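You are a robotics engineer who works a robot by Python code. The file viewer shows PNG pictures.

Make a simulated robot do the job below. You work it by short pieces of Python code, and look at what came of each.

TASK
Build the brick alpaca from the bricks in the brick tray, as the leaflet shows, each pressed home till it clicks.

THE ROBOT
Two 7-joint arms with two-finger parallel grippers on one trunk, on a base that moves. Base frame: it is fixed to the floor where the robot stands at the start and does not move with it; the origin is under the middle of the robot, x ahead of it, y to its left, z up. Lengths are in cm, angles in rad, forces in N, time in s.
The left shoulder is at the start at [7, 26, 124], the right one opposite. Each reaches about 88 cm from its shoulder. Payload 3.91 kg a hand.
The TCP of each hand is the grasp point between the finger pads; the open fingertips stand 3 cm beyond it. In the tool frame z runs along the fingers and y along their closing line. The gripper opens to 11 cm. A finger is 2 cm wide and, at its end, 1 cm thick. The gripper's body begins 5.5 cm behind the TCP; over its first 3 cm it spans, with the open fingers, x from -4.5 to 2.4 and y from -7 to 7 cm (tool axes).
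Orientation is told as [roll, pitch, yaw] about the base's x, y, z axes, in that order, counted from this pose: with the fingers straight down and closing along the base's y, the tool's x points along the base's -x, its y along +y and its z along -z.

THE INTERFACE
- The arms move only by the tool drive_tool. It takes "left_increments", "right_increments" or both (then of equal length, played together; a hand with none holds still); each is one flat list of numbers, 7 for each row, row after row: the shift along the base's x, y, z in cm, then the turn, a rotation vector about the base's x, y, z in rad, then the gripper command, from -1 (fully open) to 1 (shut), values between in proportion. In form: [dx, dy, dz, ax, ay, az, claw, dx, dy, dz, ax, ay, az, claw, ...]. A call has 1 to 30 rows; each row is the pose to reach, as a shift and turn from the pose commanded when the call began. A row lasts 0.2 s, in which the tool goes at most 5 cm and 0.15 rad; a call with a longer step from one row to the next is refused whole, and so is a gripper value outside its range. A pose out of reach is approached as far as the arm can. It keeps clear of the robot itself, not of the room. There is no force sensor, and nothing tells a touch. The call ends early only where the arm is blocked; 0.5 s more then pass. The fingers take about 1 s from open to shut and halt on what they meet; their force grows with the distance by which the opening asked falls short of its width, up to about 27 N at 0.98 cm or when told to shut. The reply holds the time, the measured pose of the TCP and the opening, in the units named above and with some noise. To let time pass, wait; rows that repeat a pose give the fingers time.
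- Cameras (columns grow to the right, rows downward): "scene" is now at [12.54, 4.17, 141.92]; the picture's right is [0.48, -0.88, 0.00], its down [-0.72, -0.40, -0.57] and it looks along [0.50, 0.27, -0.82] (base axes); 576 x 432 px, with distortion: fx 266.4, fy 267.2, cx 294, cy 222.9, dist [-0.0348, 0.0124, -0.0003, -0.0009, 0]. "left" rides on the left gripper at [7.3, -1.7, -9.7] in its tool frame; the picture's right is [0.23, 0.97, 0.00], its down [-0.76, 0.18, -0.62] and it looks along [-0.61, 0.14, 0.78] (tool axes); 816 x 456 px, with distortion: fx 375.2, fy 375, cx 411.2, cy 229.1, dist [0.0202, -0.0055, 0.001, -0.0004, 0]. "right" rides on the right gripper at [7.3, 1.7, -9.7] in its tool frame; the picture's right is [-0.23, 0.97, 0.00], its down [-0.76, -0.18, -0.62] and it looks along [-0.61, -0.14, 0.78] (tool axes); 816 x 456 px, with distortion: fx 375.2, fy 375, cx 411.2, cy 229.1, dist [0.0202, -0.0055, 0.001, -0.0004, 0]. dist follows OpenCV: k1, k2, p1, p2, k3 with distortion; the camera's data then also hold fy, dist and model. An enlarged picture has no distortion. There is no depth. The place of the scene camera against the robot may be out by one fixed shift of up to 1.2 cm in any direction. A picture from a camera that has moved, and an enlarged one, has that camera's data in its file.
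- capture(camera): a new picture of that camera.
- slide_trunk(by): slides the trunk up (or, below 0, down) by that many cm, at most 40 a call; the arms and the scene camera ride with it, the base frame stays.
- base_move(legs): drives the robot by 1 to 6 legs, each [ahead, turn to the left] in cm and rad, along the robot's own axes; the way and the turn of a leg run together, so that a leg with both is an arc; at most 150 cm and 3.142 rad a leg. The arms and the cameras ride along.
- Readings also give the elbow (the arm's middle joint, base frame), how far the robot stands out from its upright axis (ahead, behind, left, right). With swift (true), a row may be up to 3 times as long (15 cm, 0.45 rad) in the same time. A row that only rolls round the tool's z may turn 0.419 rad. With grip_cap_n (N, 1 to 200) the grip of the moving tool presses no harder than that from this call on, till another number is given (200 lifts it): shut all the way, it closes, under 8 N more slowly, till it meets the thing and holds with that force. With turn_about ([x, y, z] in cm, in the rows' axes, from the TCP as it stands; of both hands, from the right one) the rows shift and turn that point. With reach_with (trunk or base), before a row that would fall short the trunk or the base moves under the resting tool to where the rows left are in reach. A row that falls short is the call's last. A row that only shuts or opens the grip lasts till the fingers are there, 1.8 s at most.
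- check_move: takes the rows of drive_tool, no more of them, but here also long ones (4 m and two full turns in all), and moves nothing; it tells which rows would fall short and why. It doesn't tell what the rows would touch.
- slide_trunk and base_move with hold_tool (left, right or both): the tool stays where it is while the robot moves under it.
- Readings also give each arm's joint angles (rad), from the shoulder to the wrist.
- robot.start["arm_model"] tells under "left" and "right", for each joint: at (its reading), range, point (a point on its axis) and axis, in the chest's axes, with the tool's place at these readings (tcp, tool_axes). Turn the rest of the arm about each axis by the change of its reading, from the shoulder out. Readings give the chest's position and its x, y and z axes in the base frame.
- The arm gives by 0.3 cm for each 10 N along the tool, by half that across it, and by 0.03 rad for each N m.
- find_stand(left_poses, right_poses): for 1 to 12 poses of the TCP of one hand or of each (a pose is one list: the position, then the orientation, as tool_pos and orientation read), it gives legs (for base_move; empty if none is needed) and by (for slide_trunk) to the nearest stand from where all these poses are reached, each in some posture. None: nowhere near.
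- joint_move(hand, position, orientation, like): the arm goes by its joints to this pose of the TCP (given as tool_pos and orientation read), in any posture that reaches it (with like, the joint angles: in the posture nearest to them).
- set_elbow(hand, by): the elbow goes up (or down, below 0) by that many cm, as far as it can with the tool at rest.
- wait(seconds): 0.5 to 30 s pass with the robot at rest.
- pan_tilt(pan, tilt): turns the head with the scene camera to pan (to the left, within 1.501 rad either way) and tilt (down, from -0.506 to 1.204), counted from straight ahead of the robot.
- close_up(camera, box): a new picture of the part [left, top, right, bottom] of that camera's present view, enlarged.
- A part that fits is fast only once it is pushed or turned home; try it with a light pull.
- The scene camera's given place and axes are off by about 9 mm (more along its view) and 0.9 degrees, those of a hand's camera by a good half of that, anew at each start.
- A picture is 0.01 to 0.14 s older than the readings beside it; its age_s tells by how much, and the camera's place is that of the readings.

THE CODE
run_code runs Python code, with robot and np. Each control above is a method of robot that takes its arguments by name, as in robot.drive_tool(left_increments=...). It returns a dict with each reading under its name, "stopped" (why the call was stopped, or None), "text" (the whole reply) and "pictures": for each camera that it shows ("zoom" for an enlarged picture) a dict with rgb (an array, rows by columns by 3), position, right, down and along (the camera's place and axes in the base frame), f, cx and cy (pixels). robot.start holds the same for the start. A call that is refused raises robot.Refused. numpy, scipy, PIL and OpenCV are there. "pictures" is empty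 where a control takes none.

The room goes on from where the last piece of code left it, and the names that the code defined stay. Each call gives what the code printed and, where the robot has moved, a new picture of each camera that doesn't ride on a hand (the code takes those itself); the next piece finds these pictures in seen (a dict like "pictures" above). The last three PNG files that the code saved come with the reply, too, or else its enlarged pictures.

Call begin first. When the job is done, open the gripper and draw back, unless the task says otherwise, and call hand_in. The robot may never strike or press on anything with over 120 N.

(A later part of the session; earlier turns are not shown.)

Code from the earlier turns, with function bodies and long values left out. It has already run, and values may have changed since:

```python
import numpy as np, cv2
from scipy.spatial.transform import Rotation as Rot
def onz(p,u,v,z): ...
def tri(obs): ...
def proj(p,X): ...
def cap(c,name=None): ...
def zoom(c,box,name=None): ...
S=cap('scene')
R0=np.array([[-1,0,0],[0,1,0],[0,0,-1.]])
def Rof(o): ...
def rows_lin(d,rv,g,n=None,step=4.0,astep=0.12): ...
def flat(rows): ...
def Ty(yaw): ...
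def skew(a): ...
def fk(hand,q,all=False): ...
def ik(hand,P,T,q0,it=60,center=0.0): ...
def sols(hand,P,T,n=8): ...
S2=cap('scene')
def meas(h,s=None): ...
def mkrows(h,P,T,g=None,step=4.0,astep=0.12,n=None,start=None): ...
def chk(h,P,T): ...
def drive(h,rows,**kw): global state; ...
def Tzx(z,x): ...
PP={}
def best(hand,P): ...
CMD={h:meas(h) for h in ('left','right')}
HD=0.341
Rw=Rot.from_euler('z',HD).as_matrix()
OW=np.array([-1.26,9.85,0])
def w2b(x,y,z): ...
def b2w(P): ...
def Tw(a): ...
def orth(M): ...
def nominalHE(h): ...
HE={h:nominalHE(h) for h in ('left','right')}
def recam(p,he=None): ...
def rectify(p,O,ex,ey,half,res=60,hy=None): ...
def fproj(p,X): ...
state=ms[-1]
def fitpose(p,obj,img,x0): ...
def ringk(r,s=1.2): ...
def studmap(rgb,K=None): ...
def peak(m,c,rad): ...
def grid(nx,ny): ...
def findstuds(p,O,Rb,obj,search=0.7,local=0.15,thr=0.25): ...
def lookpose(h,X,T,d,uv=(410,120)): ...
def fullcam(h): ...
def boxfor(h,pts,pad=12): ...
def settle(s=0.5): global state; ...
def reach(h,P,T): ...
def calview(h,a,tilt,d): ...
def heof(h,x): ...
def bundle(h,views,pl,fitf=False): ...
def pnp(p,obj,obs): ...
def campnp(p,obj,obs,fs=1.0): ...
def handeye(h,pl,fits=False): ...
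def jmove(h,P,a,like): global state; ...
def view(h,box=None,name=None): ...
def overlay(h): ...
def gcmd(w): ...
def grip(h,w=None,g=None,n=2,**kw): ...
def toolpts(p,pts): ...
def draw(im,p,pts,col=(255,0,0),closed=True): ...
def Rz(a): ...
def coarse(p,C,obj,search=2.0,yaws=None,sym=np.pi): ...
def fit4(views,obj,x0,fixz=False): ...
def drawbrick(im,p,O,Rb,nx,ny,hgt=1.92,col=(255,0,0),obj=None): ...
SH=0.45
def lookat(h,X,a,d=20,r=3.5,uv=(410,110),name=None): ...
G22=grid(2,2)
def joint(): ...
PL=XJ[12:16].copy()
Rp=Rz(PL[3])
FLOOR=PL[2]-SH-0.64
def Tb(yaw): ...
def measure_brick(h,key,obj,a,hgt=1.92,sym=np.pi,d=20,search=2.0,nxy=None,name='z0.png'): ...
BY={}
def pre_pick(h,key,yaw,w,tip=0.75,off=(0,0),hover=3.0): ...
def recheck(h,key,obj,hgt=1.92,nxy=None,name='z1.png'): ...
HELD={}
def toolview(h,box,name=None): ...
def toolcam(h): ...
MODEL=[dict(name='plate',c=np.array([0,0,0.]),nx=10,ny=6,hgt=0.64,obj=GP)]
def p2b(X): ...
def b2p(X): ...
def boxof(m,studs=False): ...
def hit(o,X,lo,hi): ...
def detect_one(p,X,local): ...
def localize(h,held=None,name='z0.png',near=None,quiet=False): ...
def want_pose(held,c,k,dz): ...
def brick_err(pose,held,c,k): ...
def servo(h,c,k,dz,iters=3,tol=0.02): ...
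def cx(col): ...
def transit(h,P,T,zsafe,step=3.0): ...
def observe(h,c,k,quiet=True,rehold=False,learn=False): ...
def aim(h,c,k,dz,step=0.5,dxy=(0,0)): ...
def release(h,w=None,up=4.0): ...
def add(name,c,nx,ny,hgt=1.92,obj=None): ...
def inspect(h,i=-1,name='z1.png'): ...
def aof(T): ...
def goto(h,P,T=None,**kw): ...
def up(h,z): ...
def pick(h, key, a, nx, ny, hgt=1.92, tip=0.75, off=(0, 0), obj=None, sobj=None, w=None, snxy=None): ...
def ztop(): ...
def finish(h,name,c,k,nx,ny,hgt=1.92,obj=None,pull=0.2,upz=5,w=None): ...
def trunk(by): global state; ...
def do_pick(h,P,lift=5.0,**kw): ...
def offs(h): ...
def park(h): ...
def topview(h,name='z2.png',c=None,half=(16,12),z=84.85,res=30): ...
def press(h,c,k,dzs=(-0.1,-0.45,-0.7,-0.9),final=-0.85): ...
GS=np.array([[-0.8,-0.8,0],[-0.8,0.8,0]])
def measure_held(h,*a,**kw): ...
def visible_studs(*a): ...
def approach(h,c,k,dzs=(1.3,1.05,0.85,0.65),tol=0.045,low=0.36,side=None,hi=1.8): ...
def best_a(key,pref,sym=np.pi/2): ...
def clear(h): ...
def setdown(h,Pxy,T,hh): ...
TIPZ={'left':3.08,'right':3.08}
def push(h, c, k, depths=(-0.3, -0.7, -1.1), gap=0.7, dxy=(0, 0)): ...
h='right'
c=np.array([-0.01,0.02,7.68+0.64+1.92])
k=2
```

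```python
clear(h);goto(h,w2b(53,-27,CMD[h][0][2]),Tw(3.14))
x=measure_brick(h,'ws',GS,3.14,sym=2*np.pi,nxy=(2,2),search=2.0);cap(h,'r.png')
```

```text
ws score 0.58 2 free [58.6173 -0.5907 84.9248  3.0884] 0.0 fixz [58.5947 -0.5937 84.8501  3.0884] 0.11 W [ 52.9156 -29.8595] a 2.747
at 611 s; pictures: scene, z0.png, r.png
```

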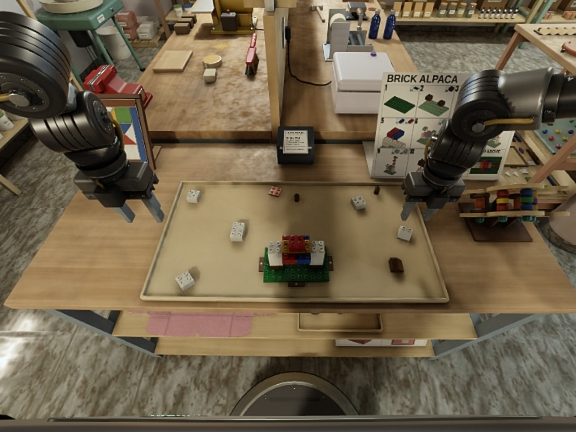

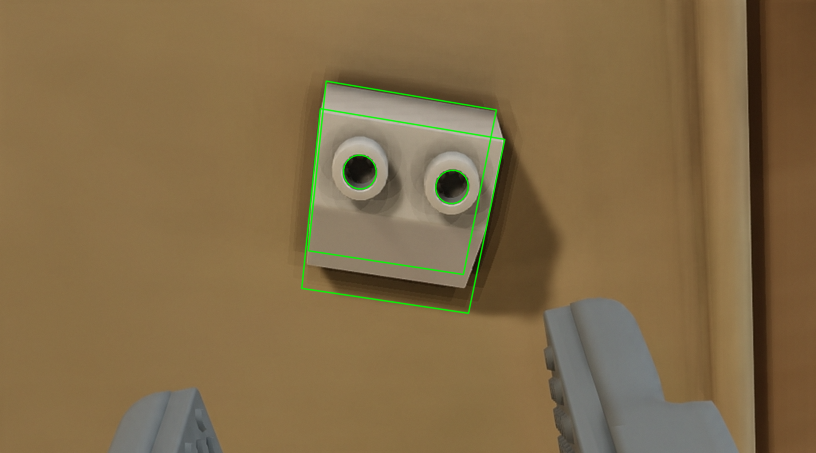

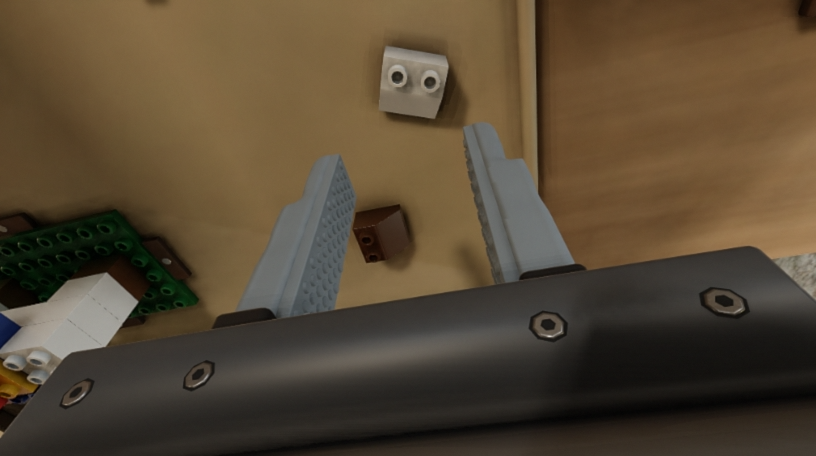

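```python
c=np.array([cx(0.5)-0.025,0.015,9.6]);k=2
if pick(h,'ws',BY['ws']-HD,2,2,off=(0.75,0),obj=GS,sobj=GS,snxy=(2,2),w=4.6):
    print(approach(h,c,k));print(state['right_joint angles'])
zoom('scene',[240,200,350,290],'z2.png')
```

```text
recheck 2 [ 0.1283  0.0278  0.     -0.0001] 0.01
width 3.05 [ 0.0922 -0.1204 -0.0301]
held 2 O [-0.9029  0.0247  1.4614] rot [ 0.0005 -0.0002  0.0007] free tilt [-0.0005 -0.1073] res 0.02 w 3.05
loc 8 / 8 dx [ 0.093 -0.109  0.005  0.001  0.     0.   ] rms 0.3 {'w2': (2, [0.5, -0.0]), 'red22': (2, [-0.1, -0.1]), 'red24': (1, [-0.2, 0.8])}
  err [-0.025  0.099  1.782] [ 0.003  0.005 -0.004] give [0. 0. 0.] slip [0. 0. 0.] n 8 w 3.05
  err [0.003 0.064 1.326] [-0.006 -0.005 -0.005] give [-0.002  0.035  0.015] slip [0. 0. 0.] n 8 w 3.05
  err [-0.041 -0.049  1.042] [ 0.002 -0.005 -0.004] give [-0.024 -0.028 -0.002] slip [0. 0. 0.] n 8 w 3.05
  err [-0.009 -0.015  0.881] [0.002 0.004 0.005] give [-0.003 -0.009  0.019] slip [0. 0. 0.] n 8 w 3.05
  err [0.013 0.007 0.649] [0.002 0.003 0.005] give [ 0.013  0.006 -0.003] slip [0. 0. 0.] n 8 w 3.05
low  err [-0.006  0.024  0.431] [0.002 0.003 0.005] give [-0.001  0.026  0.068] slip [0. 0. 0.] n 8 w 3.05
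True
[1.742, -0.161, -1.922, 1.62, -1.182, 0.148, 1.761]
at 631 s; pictures: scene, z1.png, z0.png, z2.png
```

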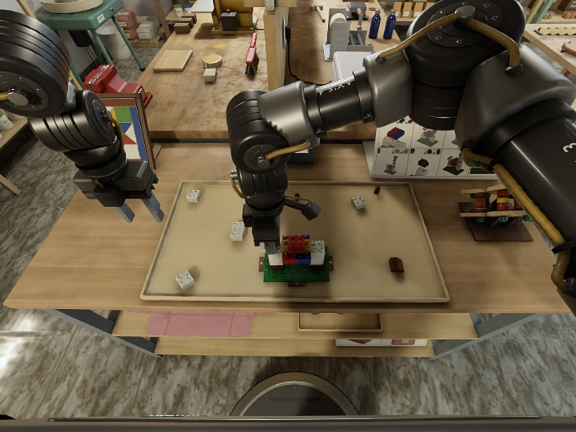

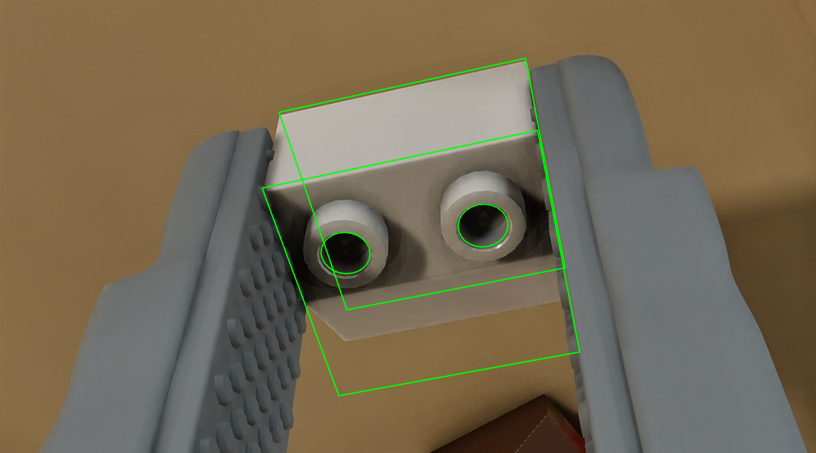

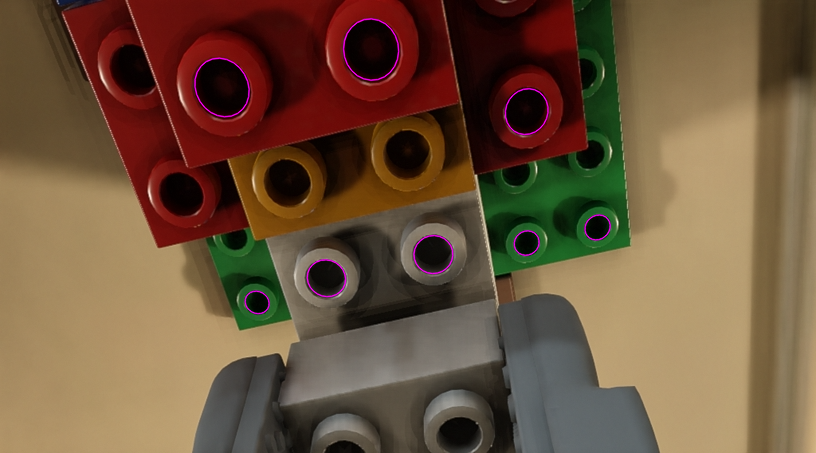

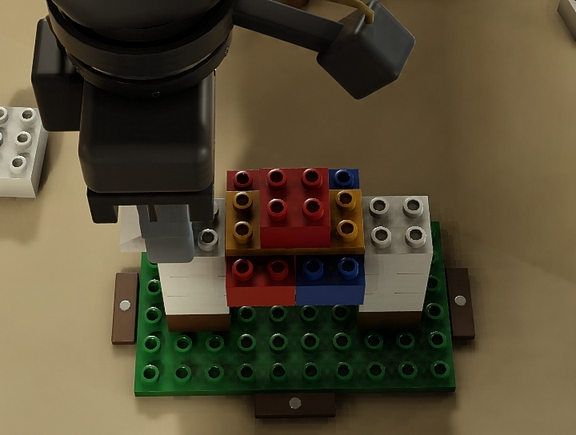

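```python
if press(h,c,k,dzs=(0.15,-0.1,-0.35,-0.6),final=-0.6): finish(h,'ws',c,k,2,2,obj=GS*[-1,1,1],pull=0.12)
```

```text
0.15  err [-0.01  -0.003  0.271] [0.002 0.003 0.007] give [-0.006 -0.001  0.13 ] slip [0.    0.004 0.011] n 8 w 3.05
-0.1  err [-0.014 -0.011  0.128] [0.004 0.004 0.008] give [-0.006 -0.011  0.24 ] slip [-0.002  0.003  0.015] n 7 w 3.05
-0.35  err [-0.018 -0.003 -0.054] [0.004 0.003 0.007] give [-0.011 -0.004  0.309] slip [-0.003  0.002  0.016] n 7 w 3.05
-0.6  err [-0.022 -0.001 -0.066] [0.004 0.003 0.007] give [-0.012 -0.003  0.55 ] slip [-0.005  0.001  0.018] n 7 w 3.05
pull  err [-0.051  0.015 -0.08 ] [ 0.002 -0.01   0.005] give [-0.064  0.016 -0.189] slip [-0.002  0.     0.003] n 7 w 3.05
loc 13 / 13 dx [ 0.084 -0.027 -0.042  0.002 -0.001  0.004] rms 0.31 {'red24': (2, [-0.1, 0.4]), 'w2': (2, [0.5, 0.1]), 'yp': (2, [0.0, -0.4]), 'red22': (1, [-0.7, -0.0])}
inspect ws 2 free [-0.007  0.007 -0.007] 0.0016 res 0.0 fixz [-0.004  0.006]
at 640 s; pictures: scene, z0.png, z1.png
```

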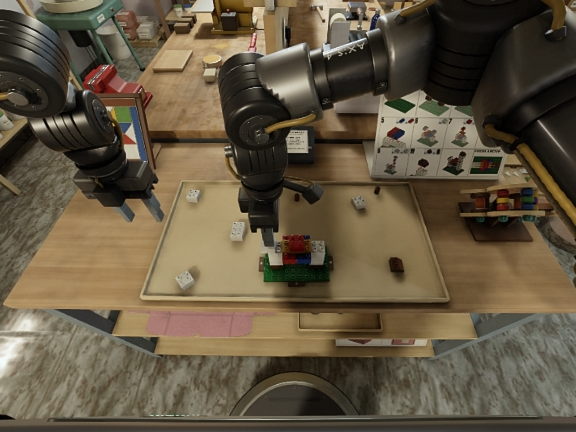

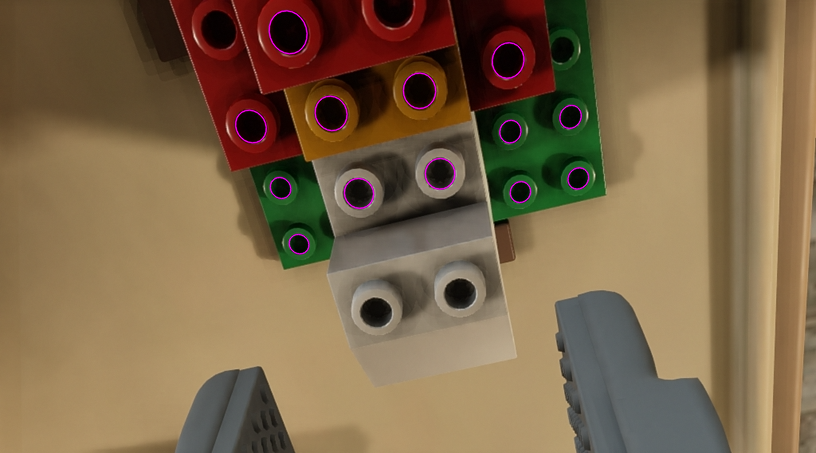

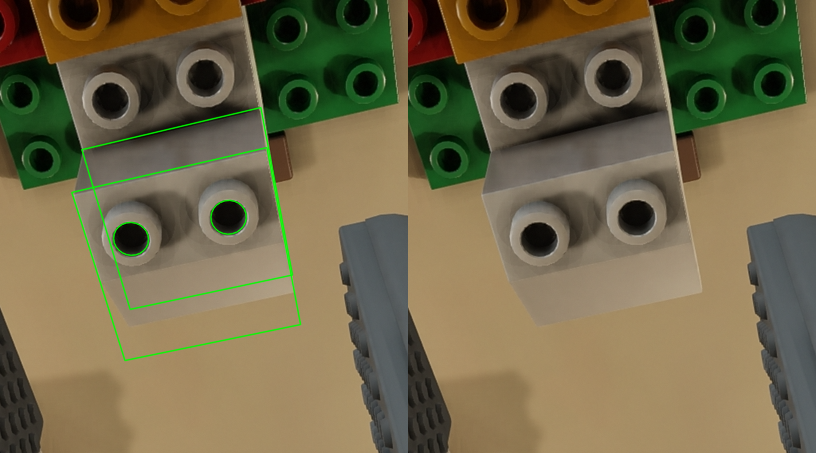

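```python
clear(h);goto(h,w2b(52,-14,CMD[h][0][2]),Tw(2.4));goto(h,w2b(62,-19,98),Tw(3.14))
x=measure_brick(h,'w7',G22,3.14,sym=np.pi/2,nxy=(2,2))
c=np.array([cx(7.5)+0.005,0.02,9.6]);k=0
if pick(h,'w7',best_a('w7',3.3),2,2,snxy=(2,2),w=4.6):
    if approach(h,c,k,side=(1,0)) and press(h,c,k): finish(h,'w7',c,k,2,2)
```

```text
w7 score 0.54 4 free [65.165  13.4075 84.9413  0.6556] 0.06 fixz [65.1316 13.4019 84.8501  0.6556] 0.2 W [ 63.7567 -18.8559] a 0.315
recheck 4 [0.1264 0.102  0.     0.0027] 0.04
width 3.05 [ 0.1153  0.1371 -0.0001]
held 4 O [-0.0097  0.0398  1.4129] rot [ 0.0035 -0.0109  0.0053] free tilt [ 0.0048 -0.0147] res 0.1 w 3.05
loc 5 / 5 dx [ 0.078  0.111 -0.077 -0.002 -0.001  0.005] rms 0.19 {'red22': (2, [0.0, 0.1]), 'blue': (1, [-0.2, -0.5])}
  err [ 0.211 -0.026  2.723] [ 0.002 -0.001 -0.001] give [0. 0. 0.] slip [0. 0. 0.] n 5 w 3.05
  err [0.22  0.07  1.281] [ 0.002 -0.001 -0.001] give [-0.016  0.033 -0.009] slip [0. 0. 0.] n 5 w 3.05
  err [0.186 0.016 1.044] [-0.007 -0.002 -0.001] give [ 0.022  0.013 -0.003] slip [0. 0. 0.] n 5 w 3.05
  err [0.072 0.026 0.879] [0.001 0.006 0.   ] give [-0.013  0.016  0.019] slip [0. 0. 0.] n 6 w 3.05
  err [ 0.077 -0.063  0.655] [ 0.001 -0.003  0.001] give [-0.005 -0.049  0.004] slip [0. 0. 0.] n 5 w 3.05
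low  err [ 0.007 -0.007  0.343] [ 0.002 -0.003  0.002] give [ 0.003 -0.01  -0.017] slip [0. 0. 0.] n 5 w 3.05
-0.1  err [ 0.027 -0.008  0.259] [ 0.003 -0.004  0.002] give [ 0.008 -0.012  0.373] slip [-0.017 -0.     0.015] n 5 w 3.05
-0.45  err [ 0.03  -0.008 -0.043] [ 0.002 -0.004  0.002] give [ 0.008 -0.01   0.426] slip [-0.021 -0.001  0.02 ] n 5 w 3.05
-0.85  err [ 0.025 -0.01  -0.043] [ 0.003 -0.005  0.002] give [ 0.005 -0.015  0.82 ] slip [-0.017  0.     0.013] n 5 w 3.05
pull  err [ 0.031 -0.005 -0.037] [ 0.    -0.003  0.003] give [ 0.027 -0.004 -0.236] slip [-0.001 -0.001  0.001] n 5 w 3.05
loc 10 / 10 dx [-0.023  0.125 -0.156 -0.003 -0.001  0.008] rms 0.18 {'yp': (2, [-0.3, -0.1]), 'red22': (2, [0.1, 0.0]), 'blue': (2, [0.1, 0.0])}
inspect w7 4 free [ 0.02  -0.006 -0.011] -0.0019 res 0.05 fixz [ 0.015 -0.005]
at 675 s; pictures: scene, z0.png, z1.png
```

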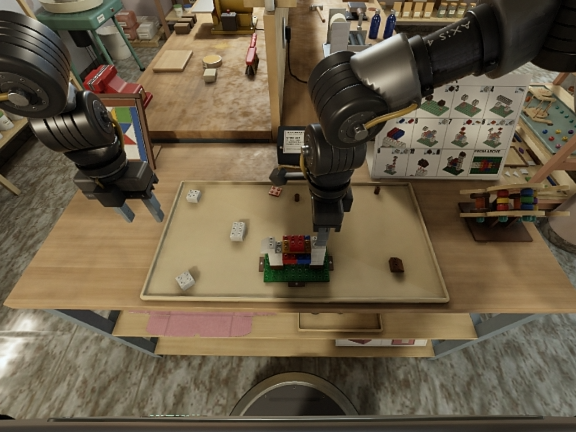

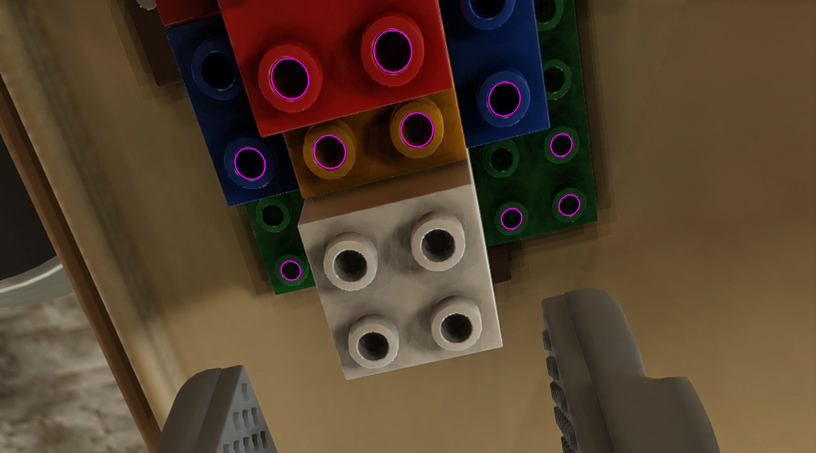

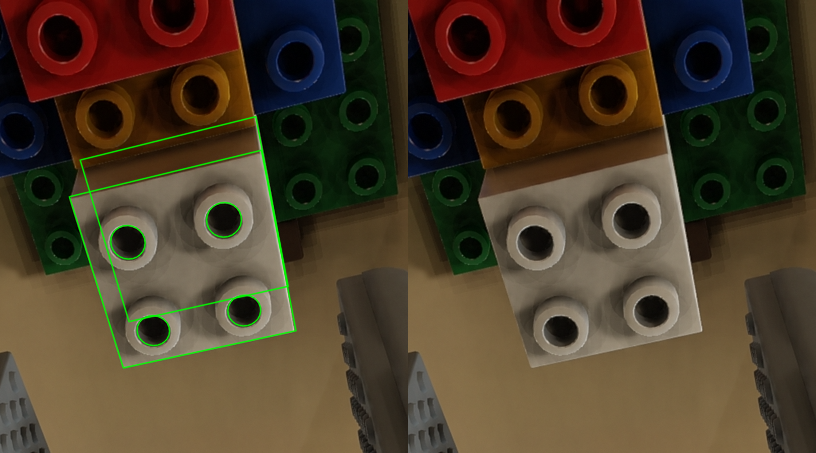

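```python
park('right');h='left'
goto(h,w2b(58,16,101),Tw(3.14));
Pq=lookpose(h,np.r_[PP['op'][:2],83.57],Tw(4.2),21,(410,110));print(b2w(Pq),chk(h,Pq,Tw(4.2)))
for Pw in ([68.5,5.9],[66.8,-0.3]):
  for z in (-40,-34,-28,-22):
    b=best('left',Pw+[z]);print(Pw,z,None if b is None else (round(b[0],2),b[1].round(2)))
print(state['chest position'])
```

```text
[67.0717  5.8331 93.8653] every row is in reach
[68.5, 5.9] -40 (np.float64(0.04), array([ 1.13, -0.36, -0.04,  0.23,  0.55, -1.36,  2.94]))
[68.5, 5.9] -34 (np.float64(0.06), array([ 1.08, -0.34, -0.24,  0.52,  0.72, -1.65,  2.83]))
[68.5, 5.9] -28 (np.float64(0.08), array([ 1.14, -0.32, -0.36,  0.59,  0.87, -1.84,  2.73]))
[68.5, 5.9] -22 (np.float64(0.04), array([ 1.33, -0.36, -0.39,  0.38,  1.13, -1.9 ,  2.48]))
[66.8, -0.3] -40 None
[66.8, -0.3] -34 None
[66.8, -0.3] -28 None
[66.8, -0.3] -22 (np.float64(0.01), array([ 1.21, -0.39, -0.44,  0.64,  0.79, -1.97,  2.91]))
[-1.17, 9.96, 124.68]
at 681 s; pictures: scene
```

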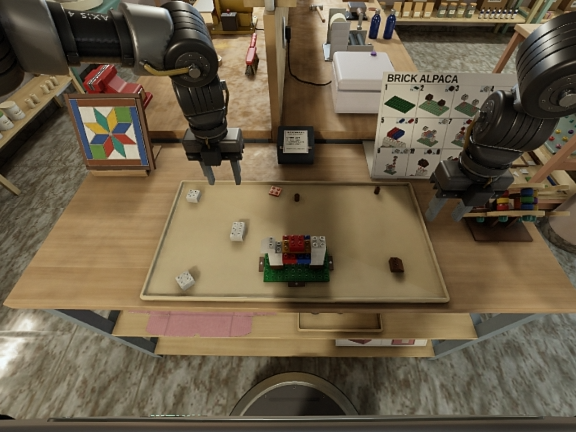

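```python
goto('right',w2b(43,-20,106),Tw(3.14));goto('left',w2b(48,24,105),Tw(3.14))
def turn(by):
    global state,HD,Rw,OW
    state=robot.base_move(legs=[[0,by]]);settle();x,y,th=state['robot x, y, heading'];print(state['stopped'],x,y,th)
    HD=th;Rw=Rz(HD);OW=np.array([x,y,0])
    for h in CMD: CMD[h]=(meas(h)[0],Tw(aof(meas(h)[1])))
turn(-0.2)
def register(h,apply=True):
    global PL,Rp
    D=[]
    for a,d in ((3.14,27),(3.9,27),(2.4,27)):
        T=Tb(PL[3]+np.pi/2+a);P=lookpose(h,p2b([1.5,0,ztop()-PL[2]-2]),T,d-5,(410,110));P[2]=max(P[2],ztop()+6)
        goto(h,P,T);settle();pose,info=localize(h,None)
        if info is not None: m=meas(h);D.append(np.r_[pose[0]-m[0],Rot.from_matrix(pose[1]@m[1].T).as_rotvec()]);print(D[-1],pose[0]-CMD[h][0])
    return np.mean(D,0)
d=register('left');print(d)
```

```text
None -1.02 9.78 0.148
loc 26 / 26 dx [ 0.152  0.094 -0.106 -0.002  0.003  0.006] rms 0.22 {'red24': (2, [-0.3, 0.3]), 'blue': (3, [0.1, 0.3]), 'w2': (2, [-0.4, -0.1]), 'yp': (4, [0.1, -0.1]), 'red22': (4, [0.2, 0.1]), 'ws': (2, [-0.1, -0.1]), 'w7': (4, [-0.1, -0.1])}
[ 0.1605  0.0986 -0.1063 -0.0016  0.0028  0.0058] [ 0.2172  0.039  -0.1433]
loc 22 / 22 dx [ 0.109  0.159 -0.11  -0.004 -0.002  0.005] rms 0.22 {'red24': (3, [-0.3, -0.0]), 'blue': (2, [-0.1, 0.2]), 'w2': (1, [-0.3, -0.7]), 'yp': (2, [0.2, 0.1]), 'red22': (4, [0.1, 0.1]), 'w7': (4, [0.0, -0.3])}
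[ 0.1035  0.1706 -0.1102 -0.0037 -0.0017  0.0049] [ 0.0296  0.1242 -0.1573]
loc 24 / 24 dx [ 0.08   0.159 -0.107  0.     0.003  0.006] rms 0.19 {'red24': (2, [-0.0, 0.2]), 'blue': (3, [0.1, 0.1]), 'yp': (2, [0.2, -0.2]), 'red22': (4, [-0.0, -0.1]), 'w7': (4, [-0.1, 0.0])}
[ 0.0883  0.1591 -0.107   0.0001  0.0029  0.0059] [ 0.1179  0.1159 -0.1541]
[ 0.1174  0.1428 -0.1078 -0.0017  0.0013  0.0055]
at 695 s; pictures: scene, z0.png
```

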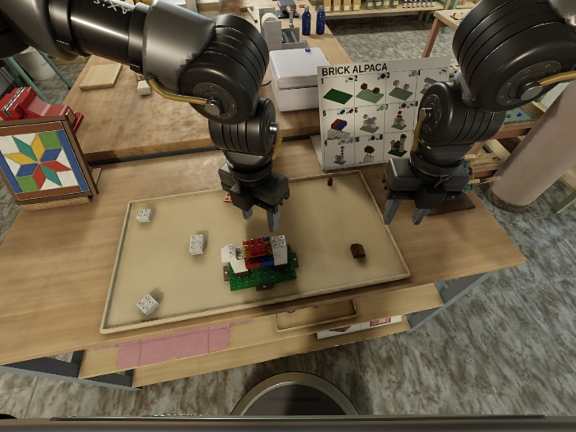

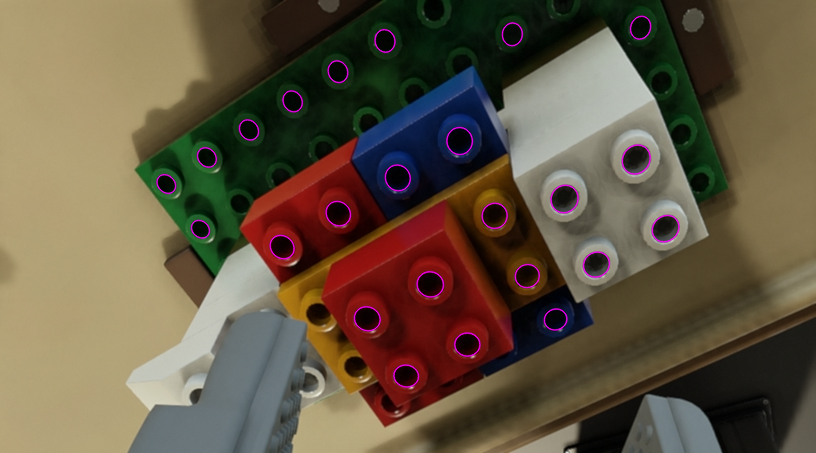

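```python
PL[:2]-=d[:2];PL[3]-=d[5];Rp=Rz(PL[3])
print(b2w(PP['op']),b2w(PP['r1']))
goto(h,np.r_[(PP['op'][:2]+CMD[h][0][:2])/2,CMD[h][0][2]],Tw(3.14))
x=measure_brick(h,'op',G22,2.4,hgt=0.64,sym=np.pi/2,nxy=(2,2));cap(h,'l.png')
for pref in (2.4,3.9):
    a=best_a('op',pref);print(a,chk(h,np.r_[PP['op'][:2],FLOOR+3],Tw(a)))
```

```text
[64.5322 18.2444 84.5   ] [63.7312 11.7159 84.5   ]
op score 0.61 4 free [61.8057 38.263  83.6163  0.0081] 0.08 fixz [61.7933 38.2718 83.5701  0.0081] 0.12 W [66.328  18.9178] a -0.14
3.001665317838753 every row is in reach
4.57246164463365 every row is in reach
at 698 s; pictures: scene, z0.png, l.png
```

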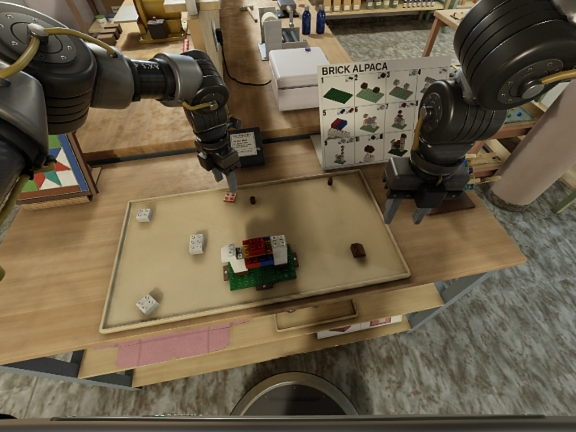

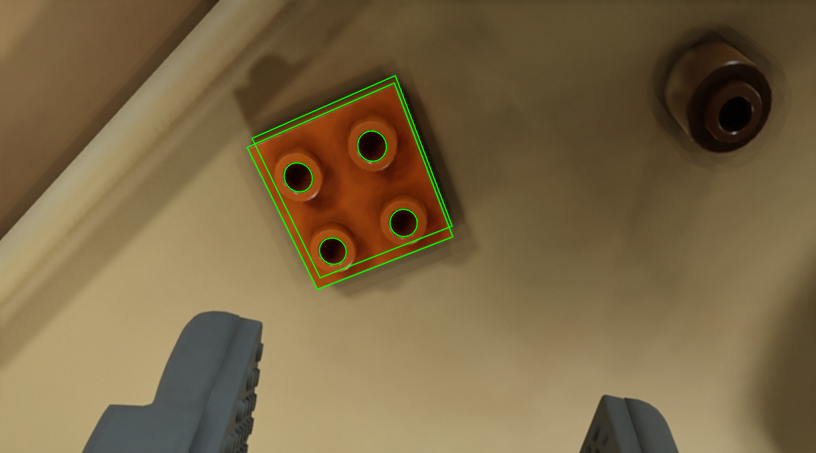

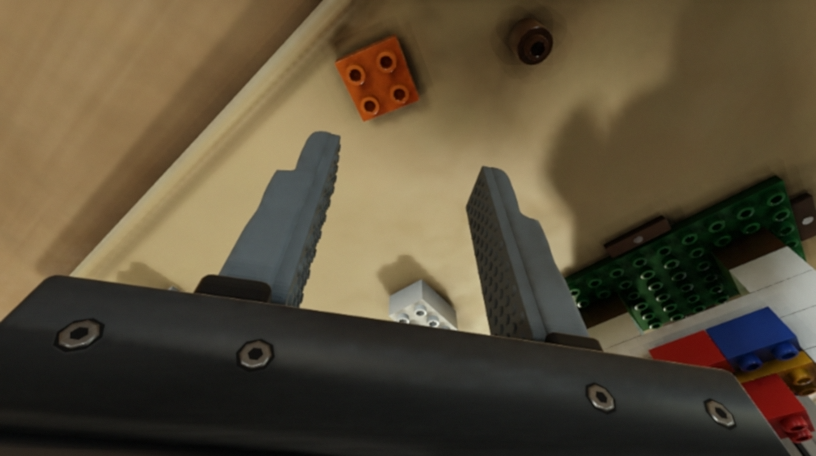

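```python
for a_,b_ in (((283,147),(283,178)),((289,114),(288,148)),((322,116),(319,150)),((320,141),(317,173))):
    X,e=tri([(S,*a_),(S2,*b_)]);print(b2w(X),e)
Zb=zoom('scene',[205,115,285,175],'z2.png')
T=Tw(3.0);print(b2w(np.r_[PP['op'][:2],FLOOR+3.2]+T@HE[h][0]))
```

```text
[75.0643 19.5263 86.01  ] [0.24, 0.24]
[85.5134 21.4494 90.8836] [0.29, 0.29]
[88.4558 10.7345 90.7906] [0.04, 0.04]
[79.9769  8.5958 87.7124] [0.01, 0.01]
[73.4981 19.4352 94.9492]
at 698 s; pictures: z2.png
```

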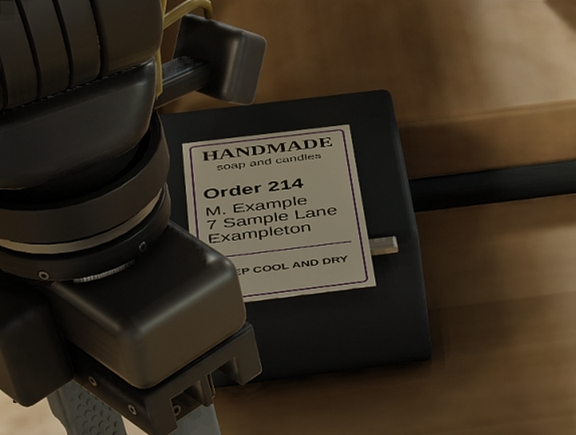

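```python
c=np.array([cx(7.5)+0.005,0.02,10.24]);k=0
if pick(h,'op',best_a('op',3.0),2,2,hgt=0.64,tip=0.3,snxy=(2,2),w=4.4):
    print('tips above underside',HELD[h]['O'][2]+1.09-3.08)
    if approach(h,c,k): print(press(h,c,k))
```

```text
recheck 4 [-0.053   0.0298  0.      0.0021] 0.29
width 3.07 [ 0.0632 -0.0367 -0.1601]
held 4 O [0.0739 0.0213 2.1359] rot [-0.0098 -0.013  -0.0012] free tilt [-0.0129 -0.0169] res 0.3 w 3.07
tips above underside 0.1002723130842309
loc 6 / 6 dx [-0.109 -0.048 -0.173 -0.004 -0.002  0.001] rms 0.37 {'red22': (2, [-0.5, -0.1]), 'blue': (2, [0.4, 0.1])}
  err [ 0.063 -0.075  1.586] [ 0.007 -0.004 -0.003] give [0. 0. 0.] slip [0. 0. 0.] n 6 w 3.07
  err [-0.016  0.091  1.349] [-0.003 -0.002  0.002] give [-0.01   0.049  0.024] slip [0. 0. 0.] n 6 w 3.07
  err [-0.015  0.002  1.027] [-0.004 -0.001  0.002] give [-0.009  0.005 -0.011] slip [0. 0. 0.] n 6 w 3.07
  err [-0.007  0.009  0.814] [-0.003 -0.001  0.002] give [-0.006  0.011 -0.024] slip [0. 0. 0.] n 6 w 3.07
  err [0.025 0.015 0.617] [ 0.005 -0.002  0.002] give [ 0.016  0.004 -0.025] slip [0. 0. 0.] n 6 w 3.07
low  err [ 0.026 -0.065  0.333] [ 0.004 -0.003  0.002] give [ 0.021 -0.074 -0.027] slip [0. 0. 0.] n 6 w 3.07
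  err [ 0.047 -0.037  0.712] [ 0.005 -0.003  0.002] give [ 0.034 -0.037  0.01 ] slip [0. 0. 0.] n 6 w 3.07
low  err [-0.002 -0.068  0.417] [ 0.004 -0.001  0.004] give [-0.005 -0.076  0.057] slip [0. 0. 0.] n 7 w 3.07
  err [ 0.017 -0.048  0.758] [ 0.004 -0.002  0.003] give [ 0.01  -0.047 -0.01 ] slip [0. 0. 0.] n 6 w 3.07
low  err [-0.079 -0.022  0.401] [ 0.004 -0.002  0.004] give [-0.082 -0.029  0.041] slip [0. 0. 0.] n 7 w 3.07
  err [-0.035 -0.033  0.818] [-0.002  0.007  0.001] give [-0.017 -0.025 -0.02 ] slip [0. 0. 0.] n 6 w 3.07
low  err [-0.005 -0.033  0.376] [-0.002  0.008  0.003] give [ 0.012 -0.028  0.015] slip [0. 0. 0.] n 7 w 3.07
-0.1  err [0.061 0.019 0.222] [-0.002  0.003 -0.001] give [0.061 0.014 0.327] slip [-0.015  0.004  0.006] n 6 w 3.07
-0.45  err [ 0.041  0.024 -0.042] [-0.001 -0.004 -0.002] give [0.025 0.018 0.417] slip [-0.017  0.003  0.009] n 7 w 3.07
-0.85  err [ 0.037  0.018 -0.044] [ 0.002 -0.004 -0.001] give [0.022 0.007 0.809] slip [-0.013  0.004  0.003] n 7 w 3.07
True
at 729 s; pictures: scene, z1.png, z0.png
```

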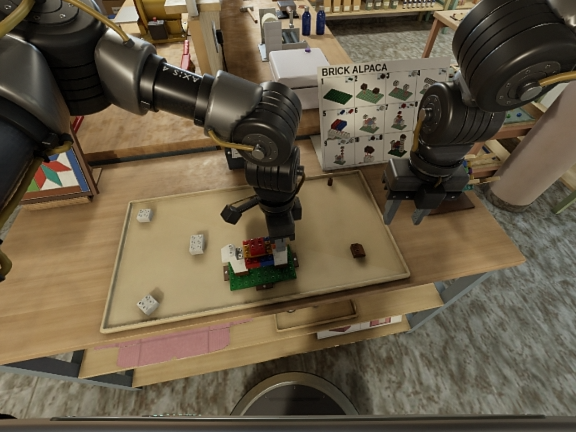

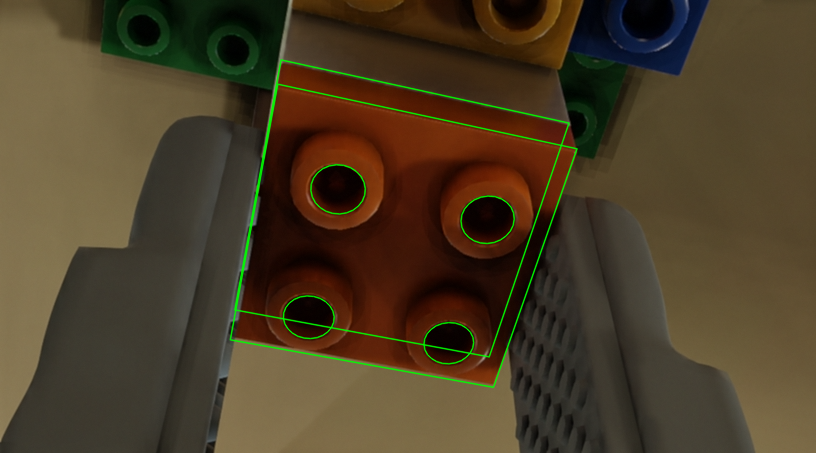

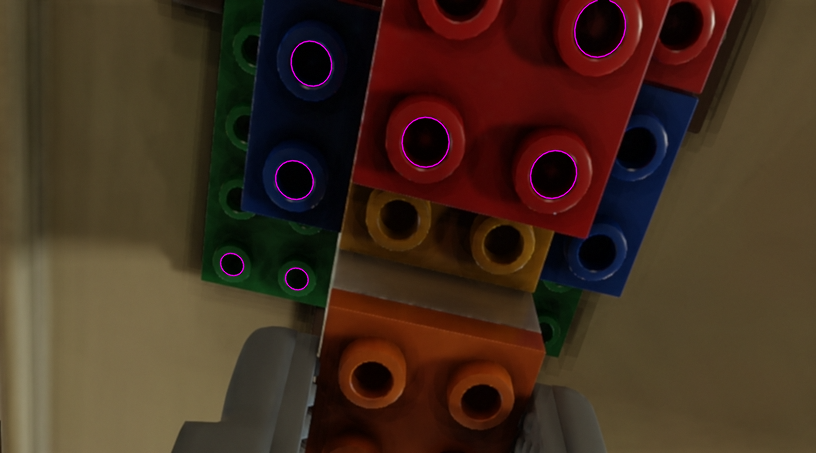

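```python
if finish(h,'op',c,k,2,2,hgt=0.64):
    clear(h);goto(h,np.r_[PP['w3'][:2]+[2,0],CMD[h][0][2]],Tw(3.3))
    x=measure_brick(h,'w3',G22,3.14,sym=np.pi/2,nxy=(2,2));cap(h,'l.png')
    for pref in (2.4,3.9):
        a=best_a('w3',pref);print(a,chk(h,np.r_[PP['w3'][:2],FLOOR+3],Tw(a)))
```

```text
pull  err [ 0.039  0.02  -0.035] [ 0.001 -0.001 -0.002] give [ 0.035  0.019 -0.235] slip [ 0.    -0.002  0.   ] n 7 w 3.07
loc 8 / 8 dx [-0.074 -0.112 -0.125 -0.003 -0.001  0.004] rms 0.24 {'red22': (2, [-0.0, -0.1]), 'blue': (2, [0.2, 0.1])}
inspect op 4 free [ 0.048  0.013 -0.049] 0.0026 res 0.05 fixz [0.028 0.008]
w3 score 0.59 4 free [27.4782 47.5782 84.8834  1.0475] 0.02 fixz [27.4667 47.5746 84.8501  1.0475] 0.07 W [33.7485 33.1808] a 0.899
2.47028244942064 every row is in reach
4.041078776215537 every row is in reach
at 740 s; pictures: scene, z1.png, z0.png, l.png
```

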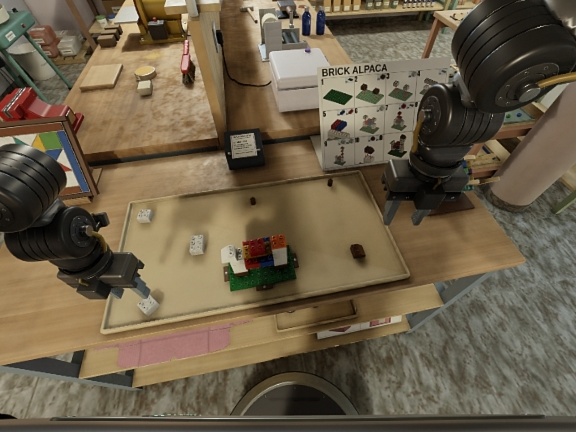

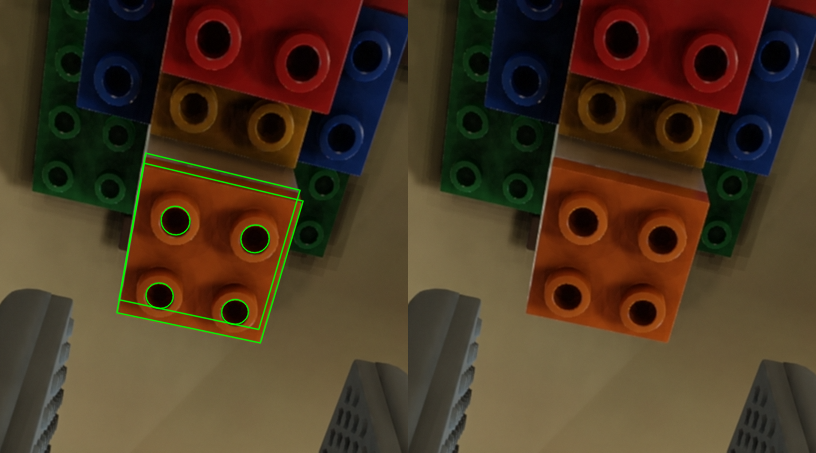

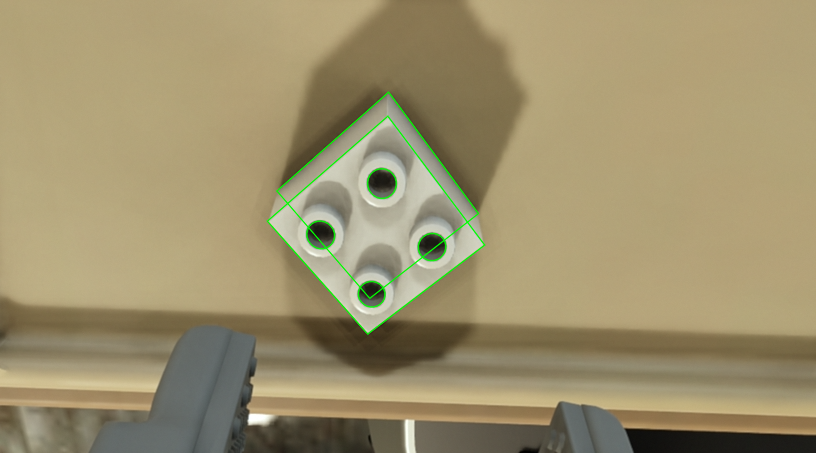

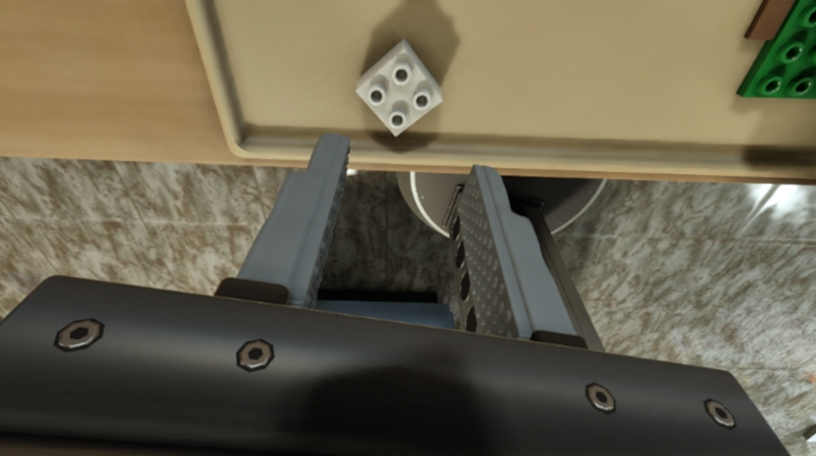

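```python
MODEL[-1]['c'][:2]+=[0.022,0.006]
c=np.array([cx(7.5)+0.02,0.024,12.16]);k=0
if pick(h,'w3',best_a('w3',3.9),2,2,snxy=(2,2),w=4.3):
    if approach(h,c,k) and press(h,c,k): finish(h,'w3',c,k,2,2)
```

```text
recheck 4 [ 0.2283  0.1479  0.     -0.0056] 0.28
width 3.05 [ 0.0792  0.0214 -0.0401]
held 4 O [0.0164 0.0181 1.3183] rot [-0.0223 -0.0131 -0.0145] free tilt [-0.0294 -0.017 ] res 0.36 w 3.05
!! None t: 750.2
left_tool_pos: [27.85, 47.92, 98.91]
left_orientation: [0.003, -0.008, -2.094]
left_width: 3.05
left_joint angles: [2.25, 0.801, -2.548, 2.51, -0.939, -0.059, 0.794]
left_elbow: [21.28, 65.62, 139.47]
left hand out of reach, approached as far as the arm can: row 4 (row 4: joint 3, 4 at its end (1 is at the shoulder); short by 1.2 cm and 0.0 rad)
right_tool_pos: [44.17, -3.6, 106.06]
right_orientation: [-0.003, 0.003, -3.006]
right_width: 4.34
right_joint angles: [2.091, 0.508, -1.984, 2.215, -1.182, 0.269, 0.101]
right_elbow: [42.03, -26.51, 140.04]
left joints allow a turn about the tool's z of: [3.665, -2.094]
trunk travel left (down, up): [-75.1, 18.9]
robot x, y, heading: [-1.02, 9.78, 0.148]
stands out: [53.0, 28.4, 60.0, 49.3]
chest position: [-1.04, 9.97, 124.09]
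chest axes: [[0.99, 0.1408, -0.0006], [-0.1408, 0.99, -0.0003], [0.0005, 0.0004, 1.0]]
head pan, tilt: [0.0, 0.949]
loc 5 / 5 dx [-0.113 -0.082 -0.105 -0.003 -0.     0.001] rms 0.19 {'red22': (2, [-0.1, -0.1]), 'blue': (1, [0.4, 0.2])}
  err [ 0.282 -0.16   1.699] [-0.004  0.004  0.002] give [0. 0. 0.] slip [0. 0. 0.] n 5 w 3.05
  err [ 0.011 -0.066  1.259] [ 0.002 -0.007  0.   ] give [ 0.001 -0.034 -0.02 ] slip [0. 0. 0.] n 6 w 3.05
  err [-0.009  0.013  0.996] [0.004 0.002 0.   ] give [-0.004  0.004 -0.027] slip [0. 0. 0.] n 6 w 3.05
  err [-0.005  0.02   0.865] [ 0.004  0.001 -0.   ] give [-0.002  0.011  0.01 ] slip [0. 0. 0.] n 6 w 3.05
  err [-0.008 -0.061  0.646] [ 0.004  0.002 -0.   ] give [-0.005 -0.049 -0.003] slip [0. 0. 0.] n 6 w 3.05
low  err [0.031 0.005 0.369] [-0.005  0.004 -0.   ] give [0.036 0.011 0.009] slip [0. 0. 0.] n 6 w 3.05
-0.1  err [0.084 0.027 0.197] [-0.001  0.003  0.006] give [0.059 0.018 0.345] slip [-0.031  0.012  0.048] n 6 w 3.05
-0.45  err [ 0.089  0.032 -0.107] [-0.002  0.001  0.006] give [0.061 0.021 0.395] slip [-0.034  0.014  0.052] n 6 w 3.05
-0.85  err [ 0.082  0.019 -0.109] [ 0.003 -0.002  0.006] give [0.05  0.004 0.792] slip [-0.033  0.013  0.051] n 6 w 3.05
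pull  err [ 0.08   0.018 -0.11 ] [ 0.002 -0.003  0.   ] give [ 0.073  0.014 -0.307] slip [-0.002  0.001  0.003] n 6 w 3.05
loc 9 / 9 dx [-0.054 -0.086 -0.054 -0.001 -0.003  0.004] rms 0.22 {'red22': (2, [-0.1, -0.1]), 'blue': (2, [0.2, 0.1])}
inspect w3 4 free [ 0.068  0.016 -0.065] 0.0061 res 0.08 fixz [0.04  0.009]
at 769 s; pictures: scene, z0.png, z1.png
```

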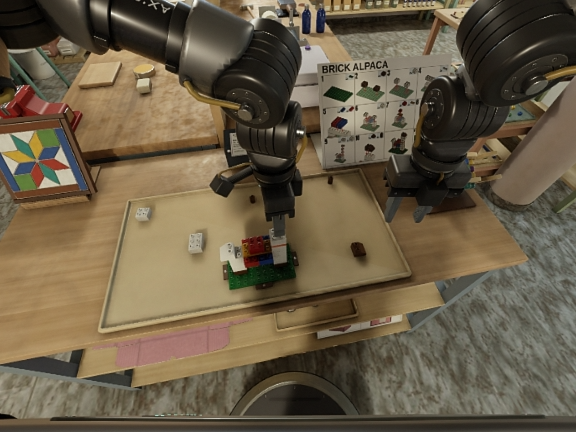

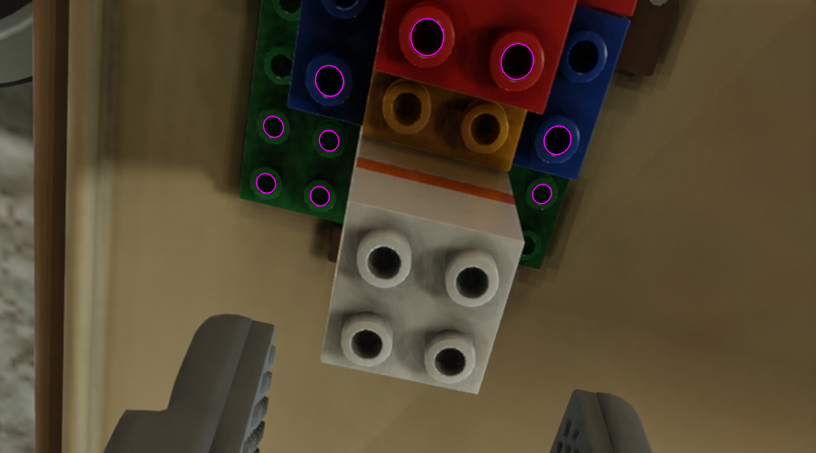

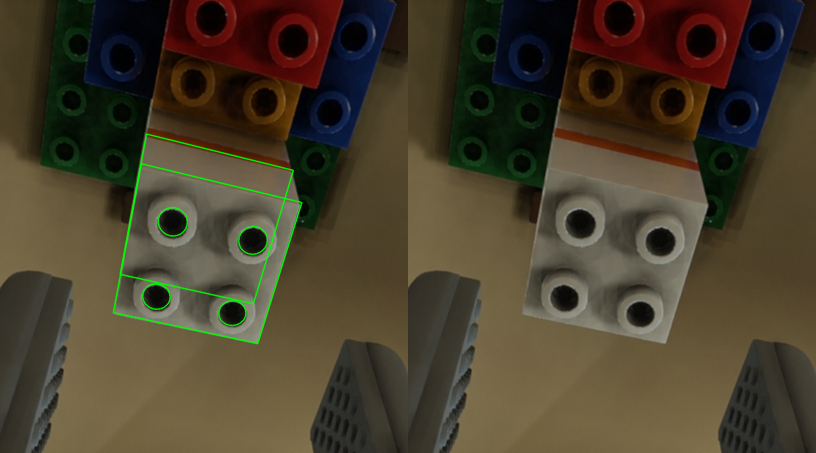

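```python
def look_top(h,a,name,dz=7.5,i=-1):
    T=Tb(PL[3]+np.pi/2+a);P=p2b(MODEL[i]['c']*[1,1,0]);P[2]=ztop()+dz
    goto(h,P,T);settle();inspect(h,i,name)
clear(h)
look_top(h,3.14,'z1.png');look_top(h,1.57,'z2.png')
```

```text
loc 17 / 17 dx [ 0.017 -0.179 -0.164 -0.003  0.003  0.003] rms 0.26 {'red24': (1, [-0.4, 0.6]), 'blue': (3, [-0.1, 0.2]), 'w2': (2, [-0.2, -0.0]), 'yp': (2, [0.1, -0.2]), 'red22': (4, [0.2, -0.1]), 'ws': (2, [-0.0, -0.1])}
inspect w3 4 free [ 0.03  -0.007 -0.008] 0.0079 res 0.13 fixz [ 0.03  -0.004]
loc 20 / 20 dx [-0.02  -0.231 -0.189  0.004  0.     0.002] rms 0.14 {'red22': (4, [0.0, -0.1]), 'ws': (2, [0.1, -0.0]), 'blue': (1, [-0.0, 0.2])}
inspect w3 4 free [ 0.037 -0.006  0.007] 0.0062 res 0.14 fixz [ 0.034 -0.007]
at 777 s; pictures: scene, z1.png, z0.png, z2.png
```

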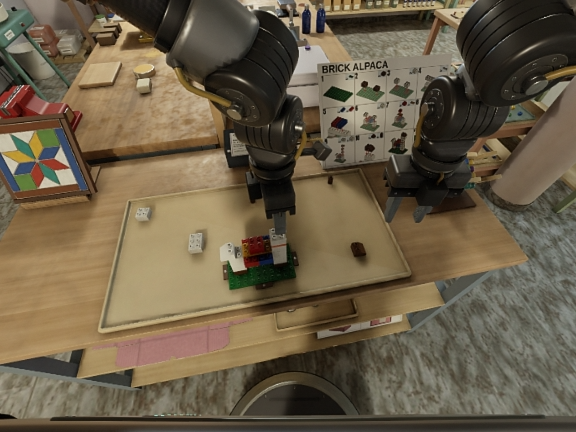

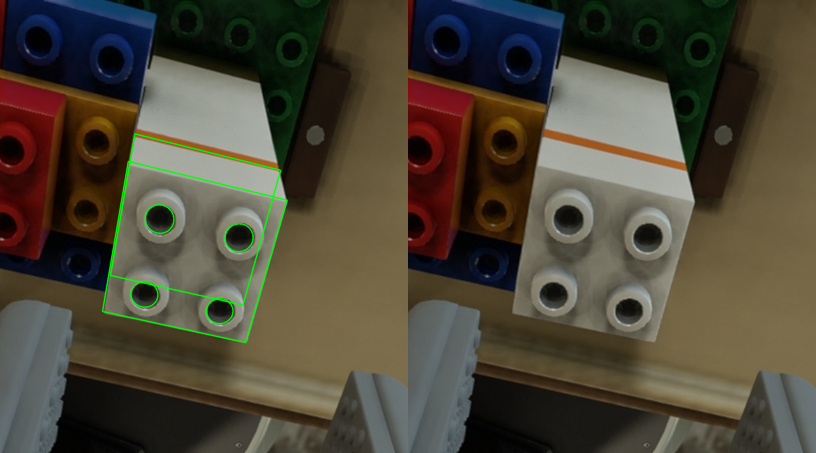

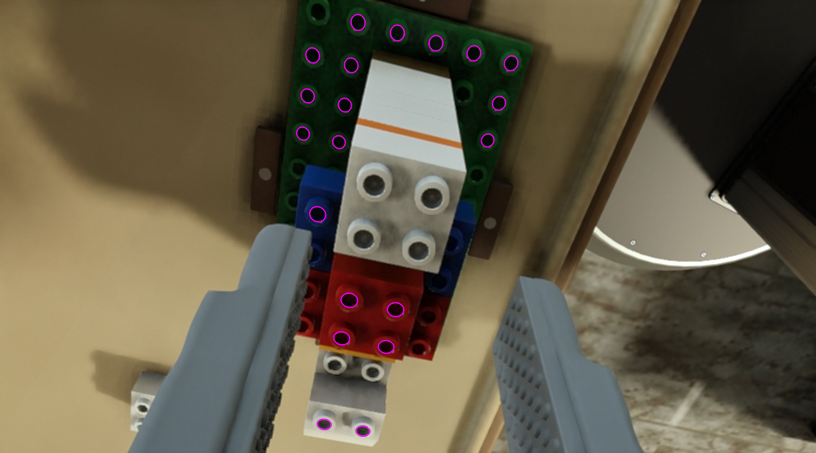

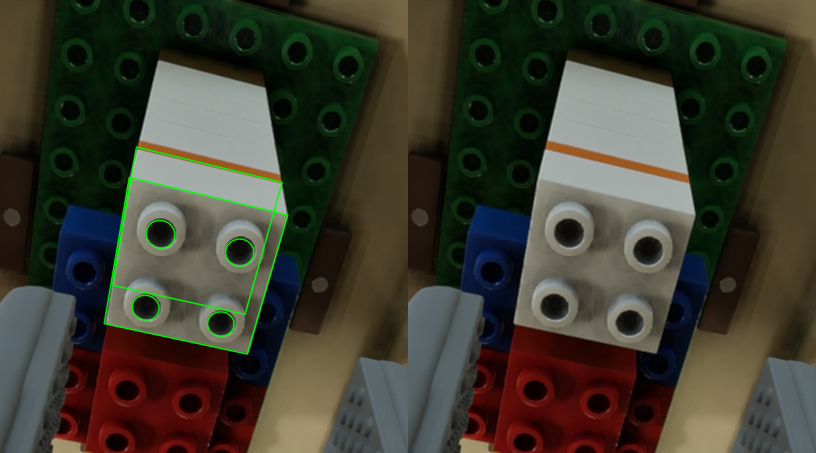

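```python
MODEL[-1]['c'][:2]+=[0.033,-0.006]
CMD[h]=(meas(h)[0],Tw(aof(meas(h)[1])))
goto(h,w2b(50,25,103),Tw(2.4));goto(h,np.r_[PP['w1'][:2]-[1,2],100],Tw(3.14))
x=measure_brick(h,'w1',G22,3.14,sym=np.pi/2,nxy=(2,2));cap(h,'l.png')
for pref in (2.4,3.9):
    a=best_a('w1',pref);print(a,chk(h,np.r_[PP['w1'][:2],FLOOR+3],Tw(a)))
```

```text
w1 score 0.57 4 free [51.4891 60.1193 84.8842  0.2146] 0.02 fixz [51.4786 60.1157 84.8501  0.2146] 0.07 W [59.3472 42.044 ] a 0.067
1.637422670496475 every row is in reach
3.2082189972913717 every row is in reach
at 782 s; pictures: scene, z0.png, l.png
```

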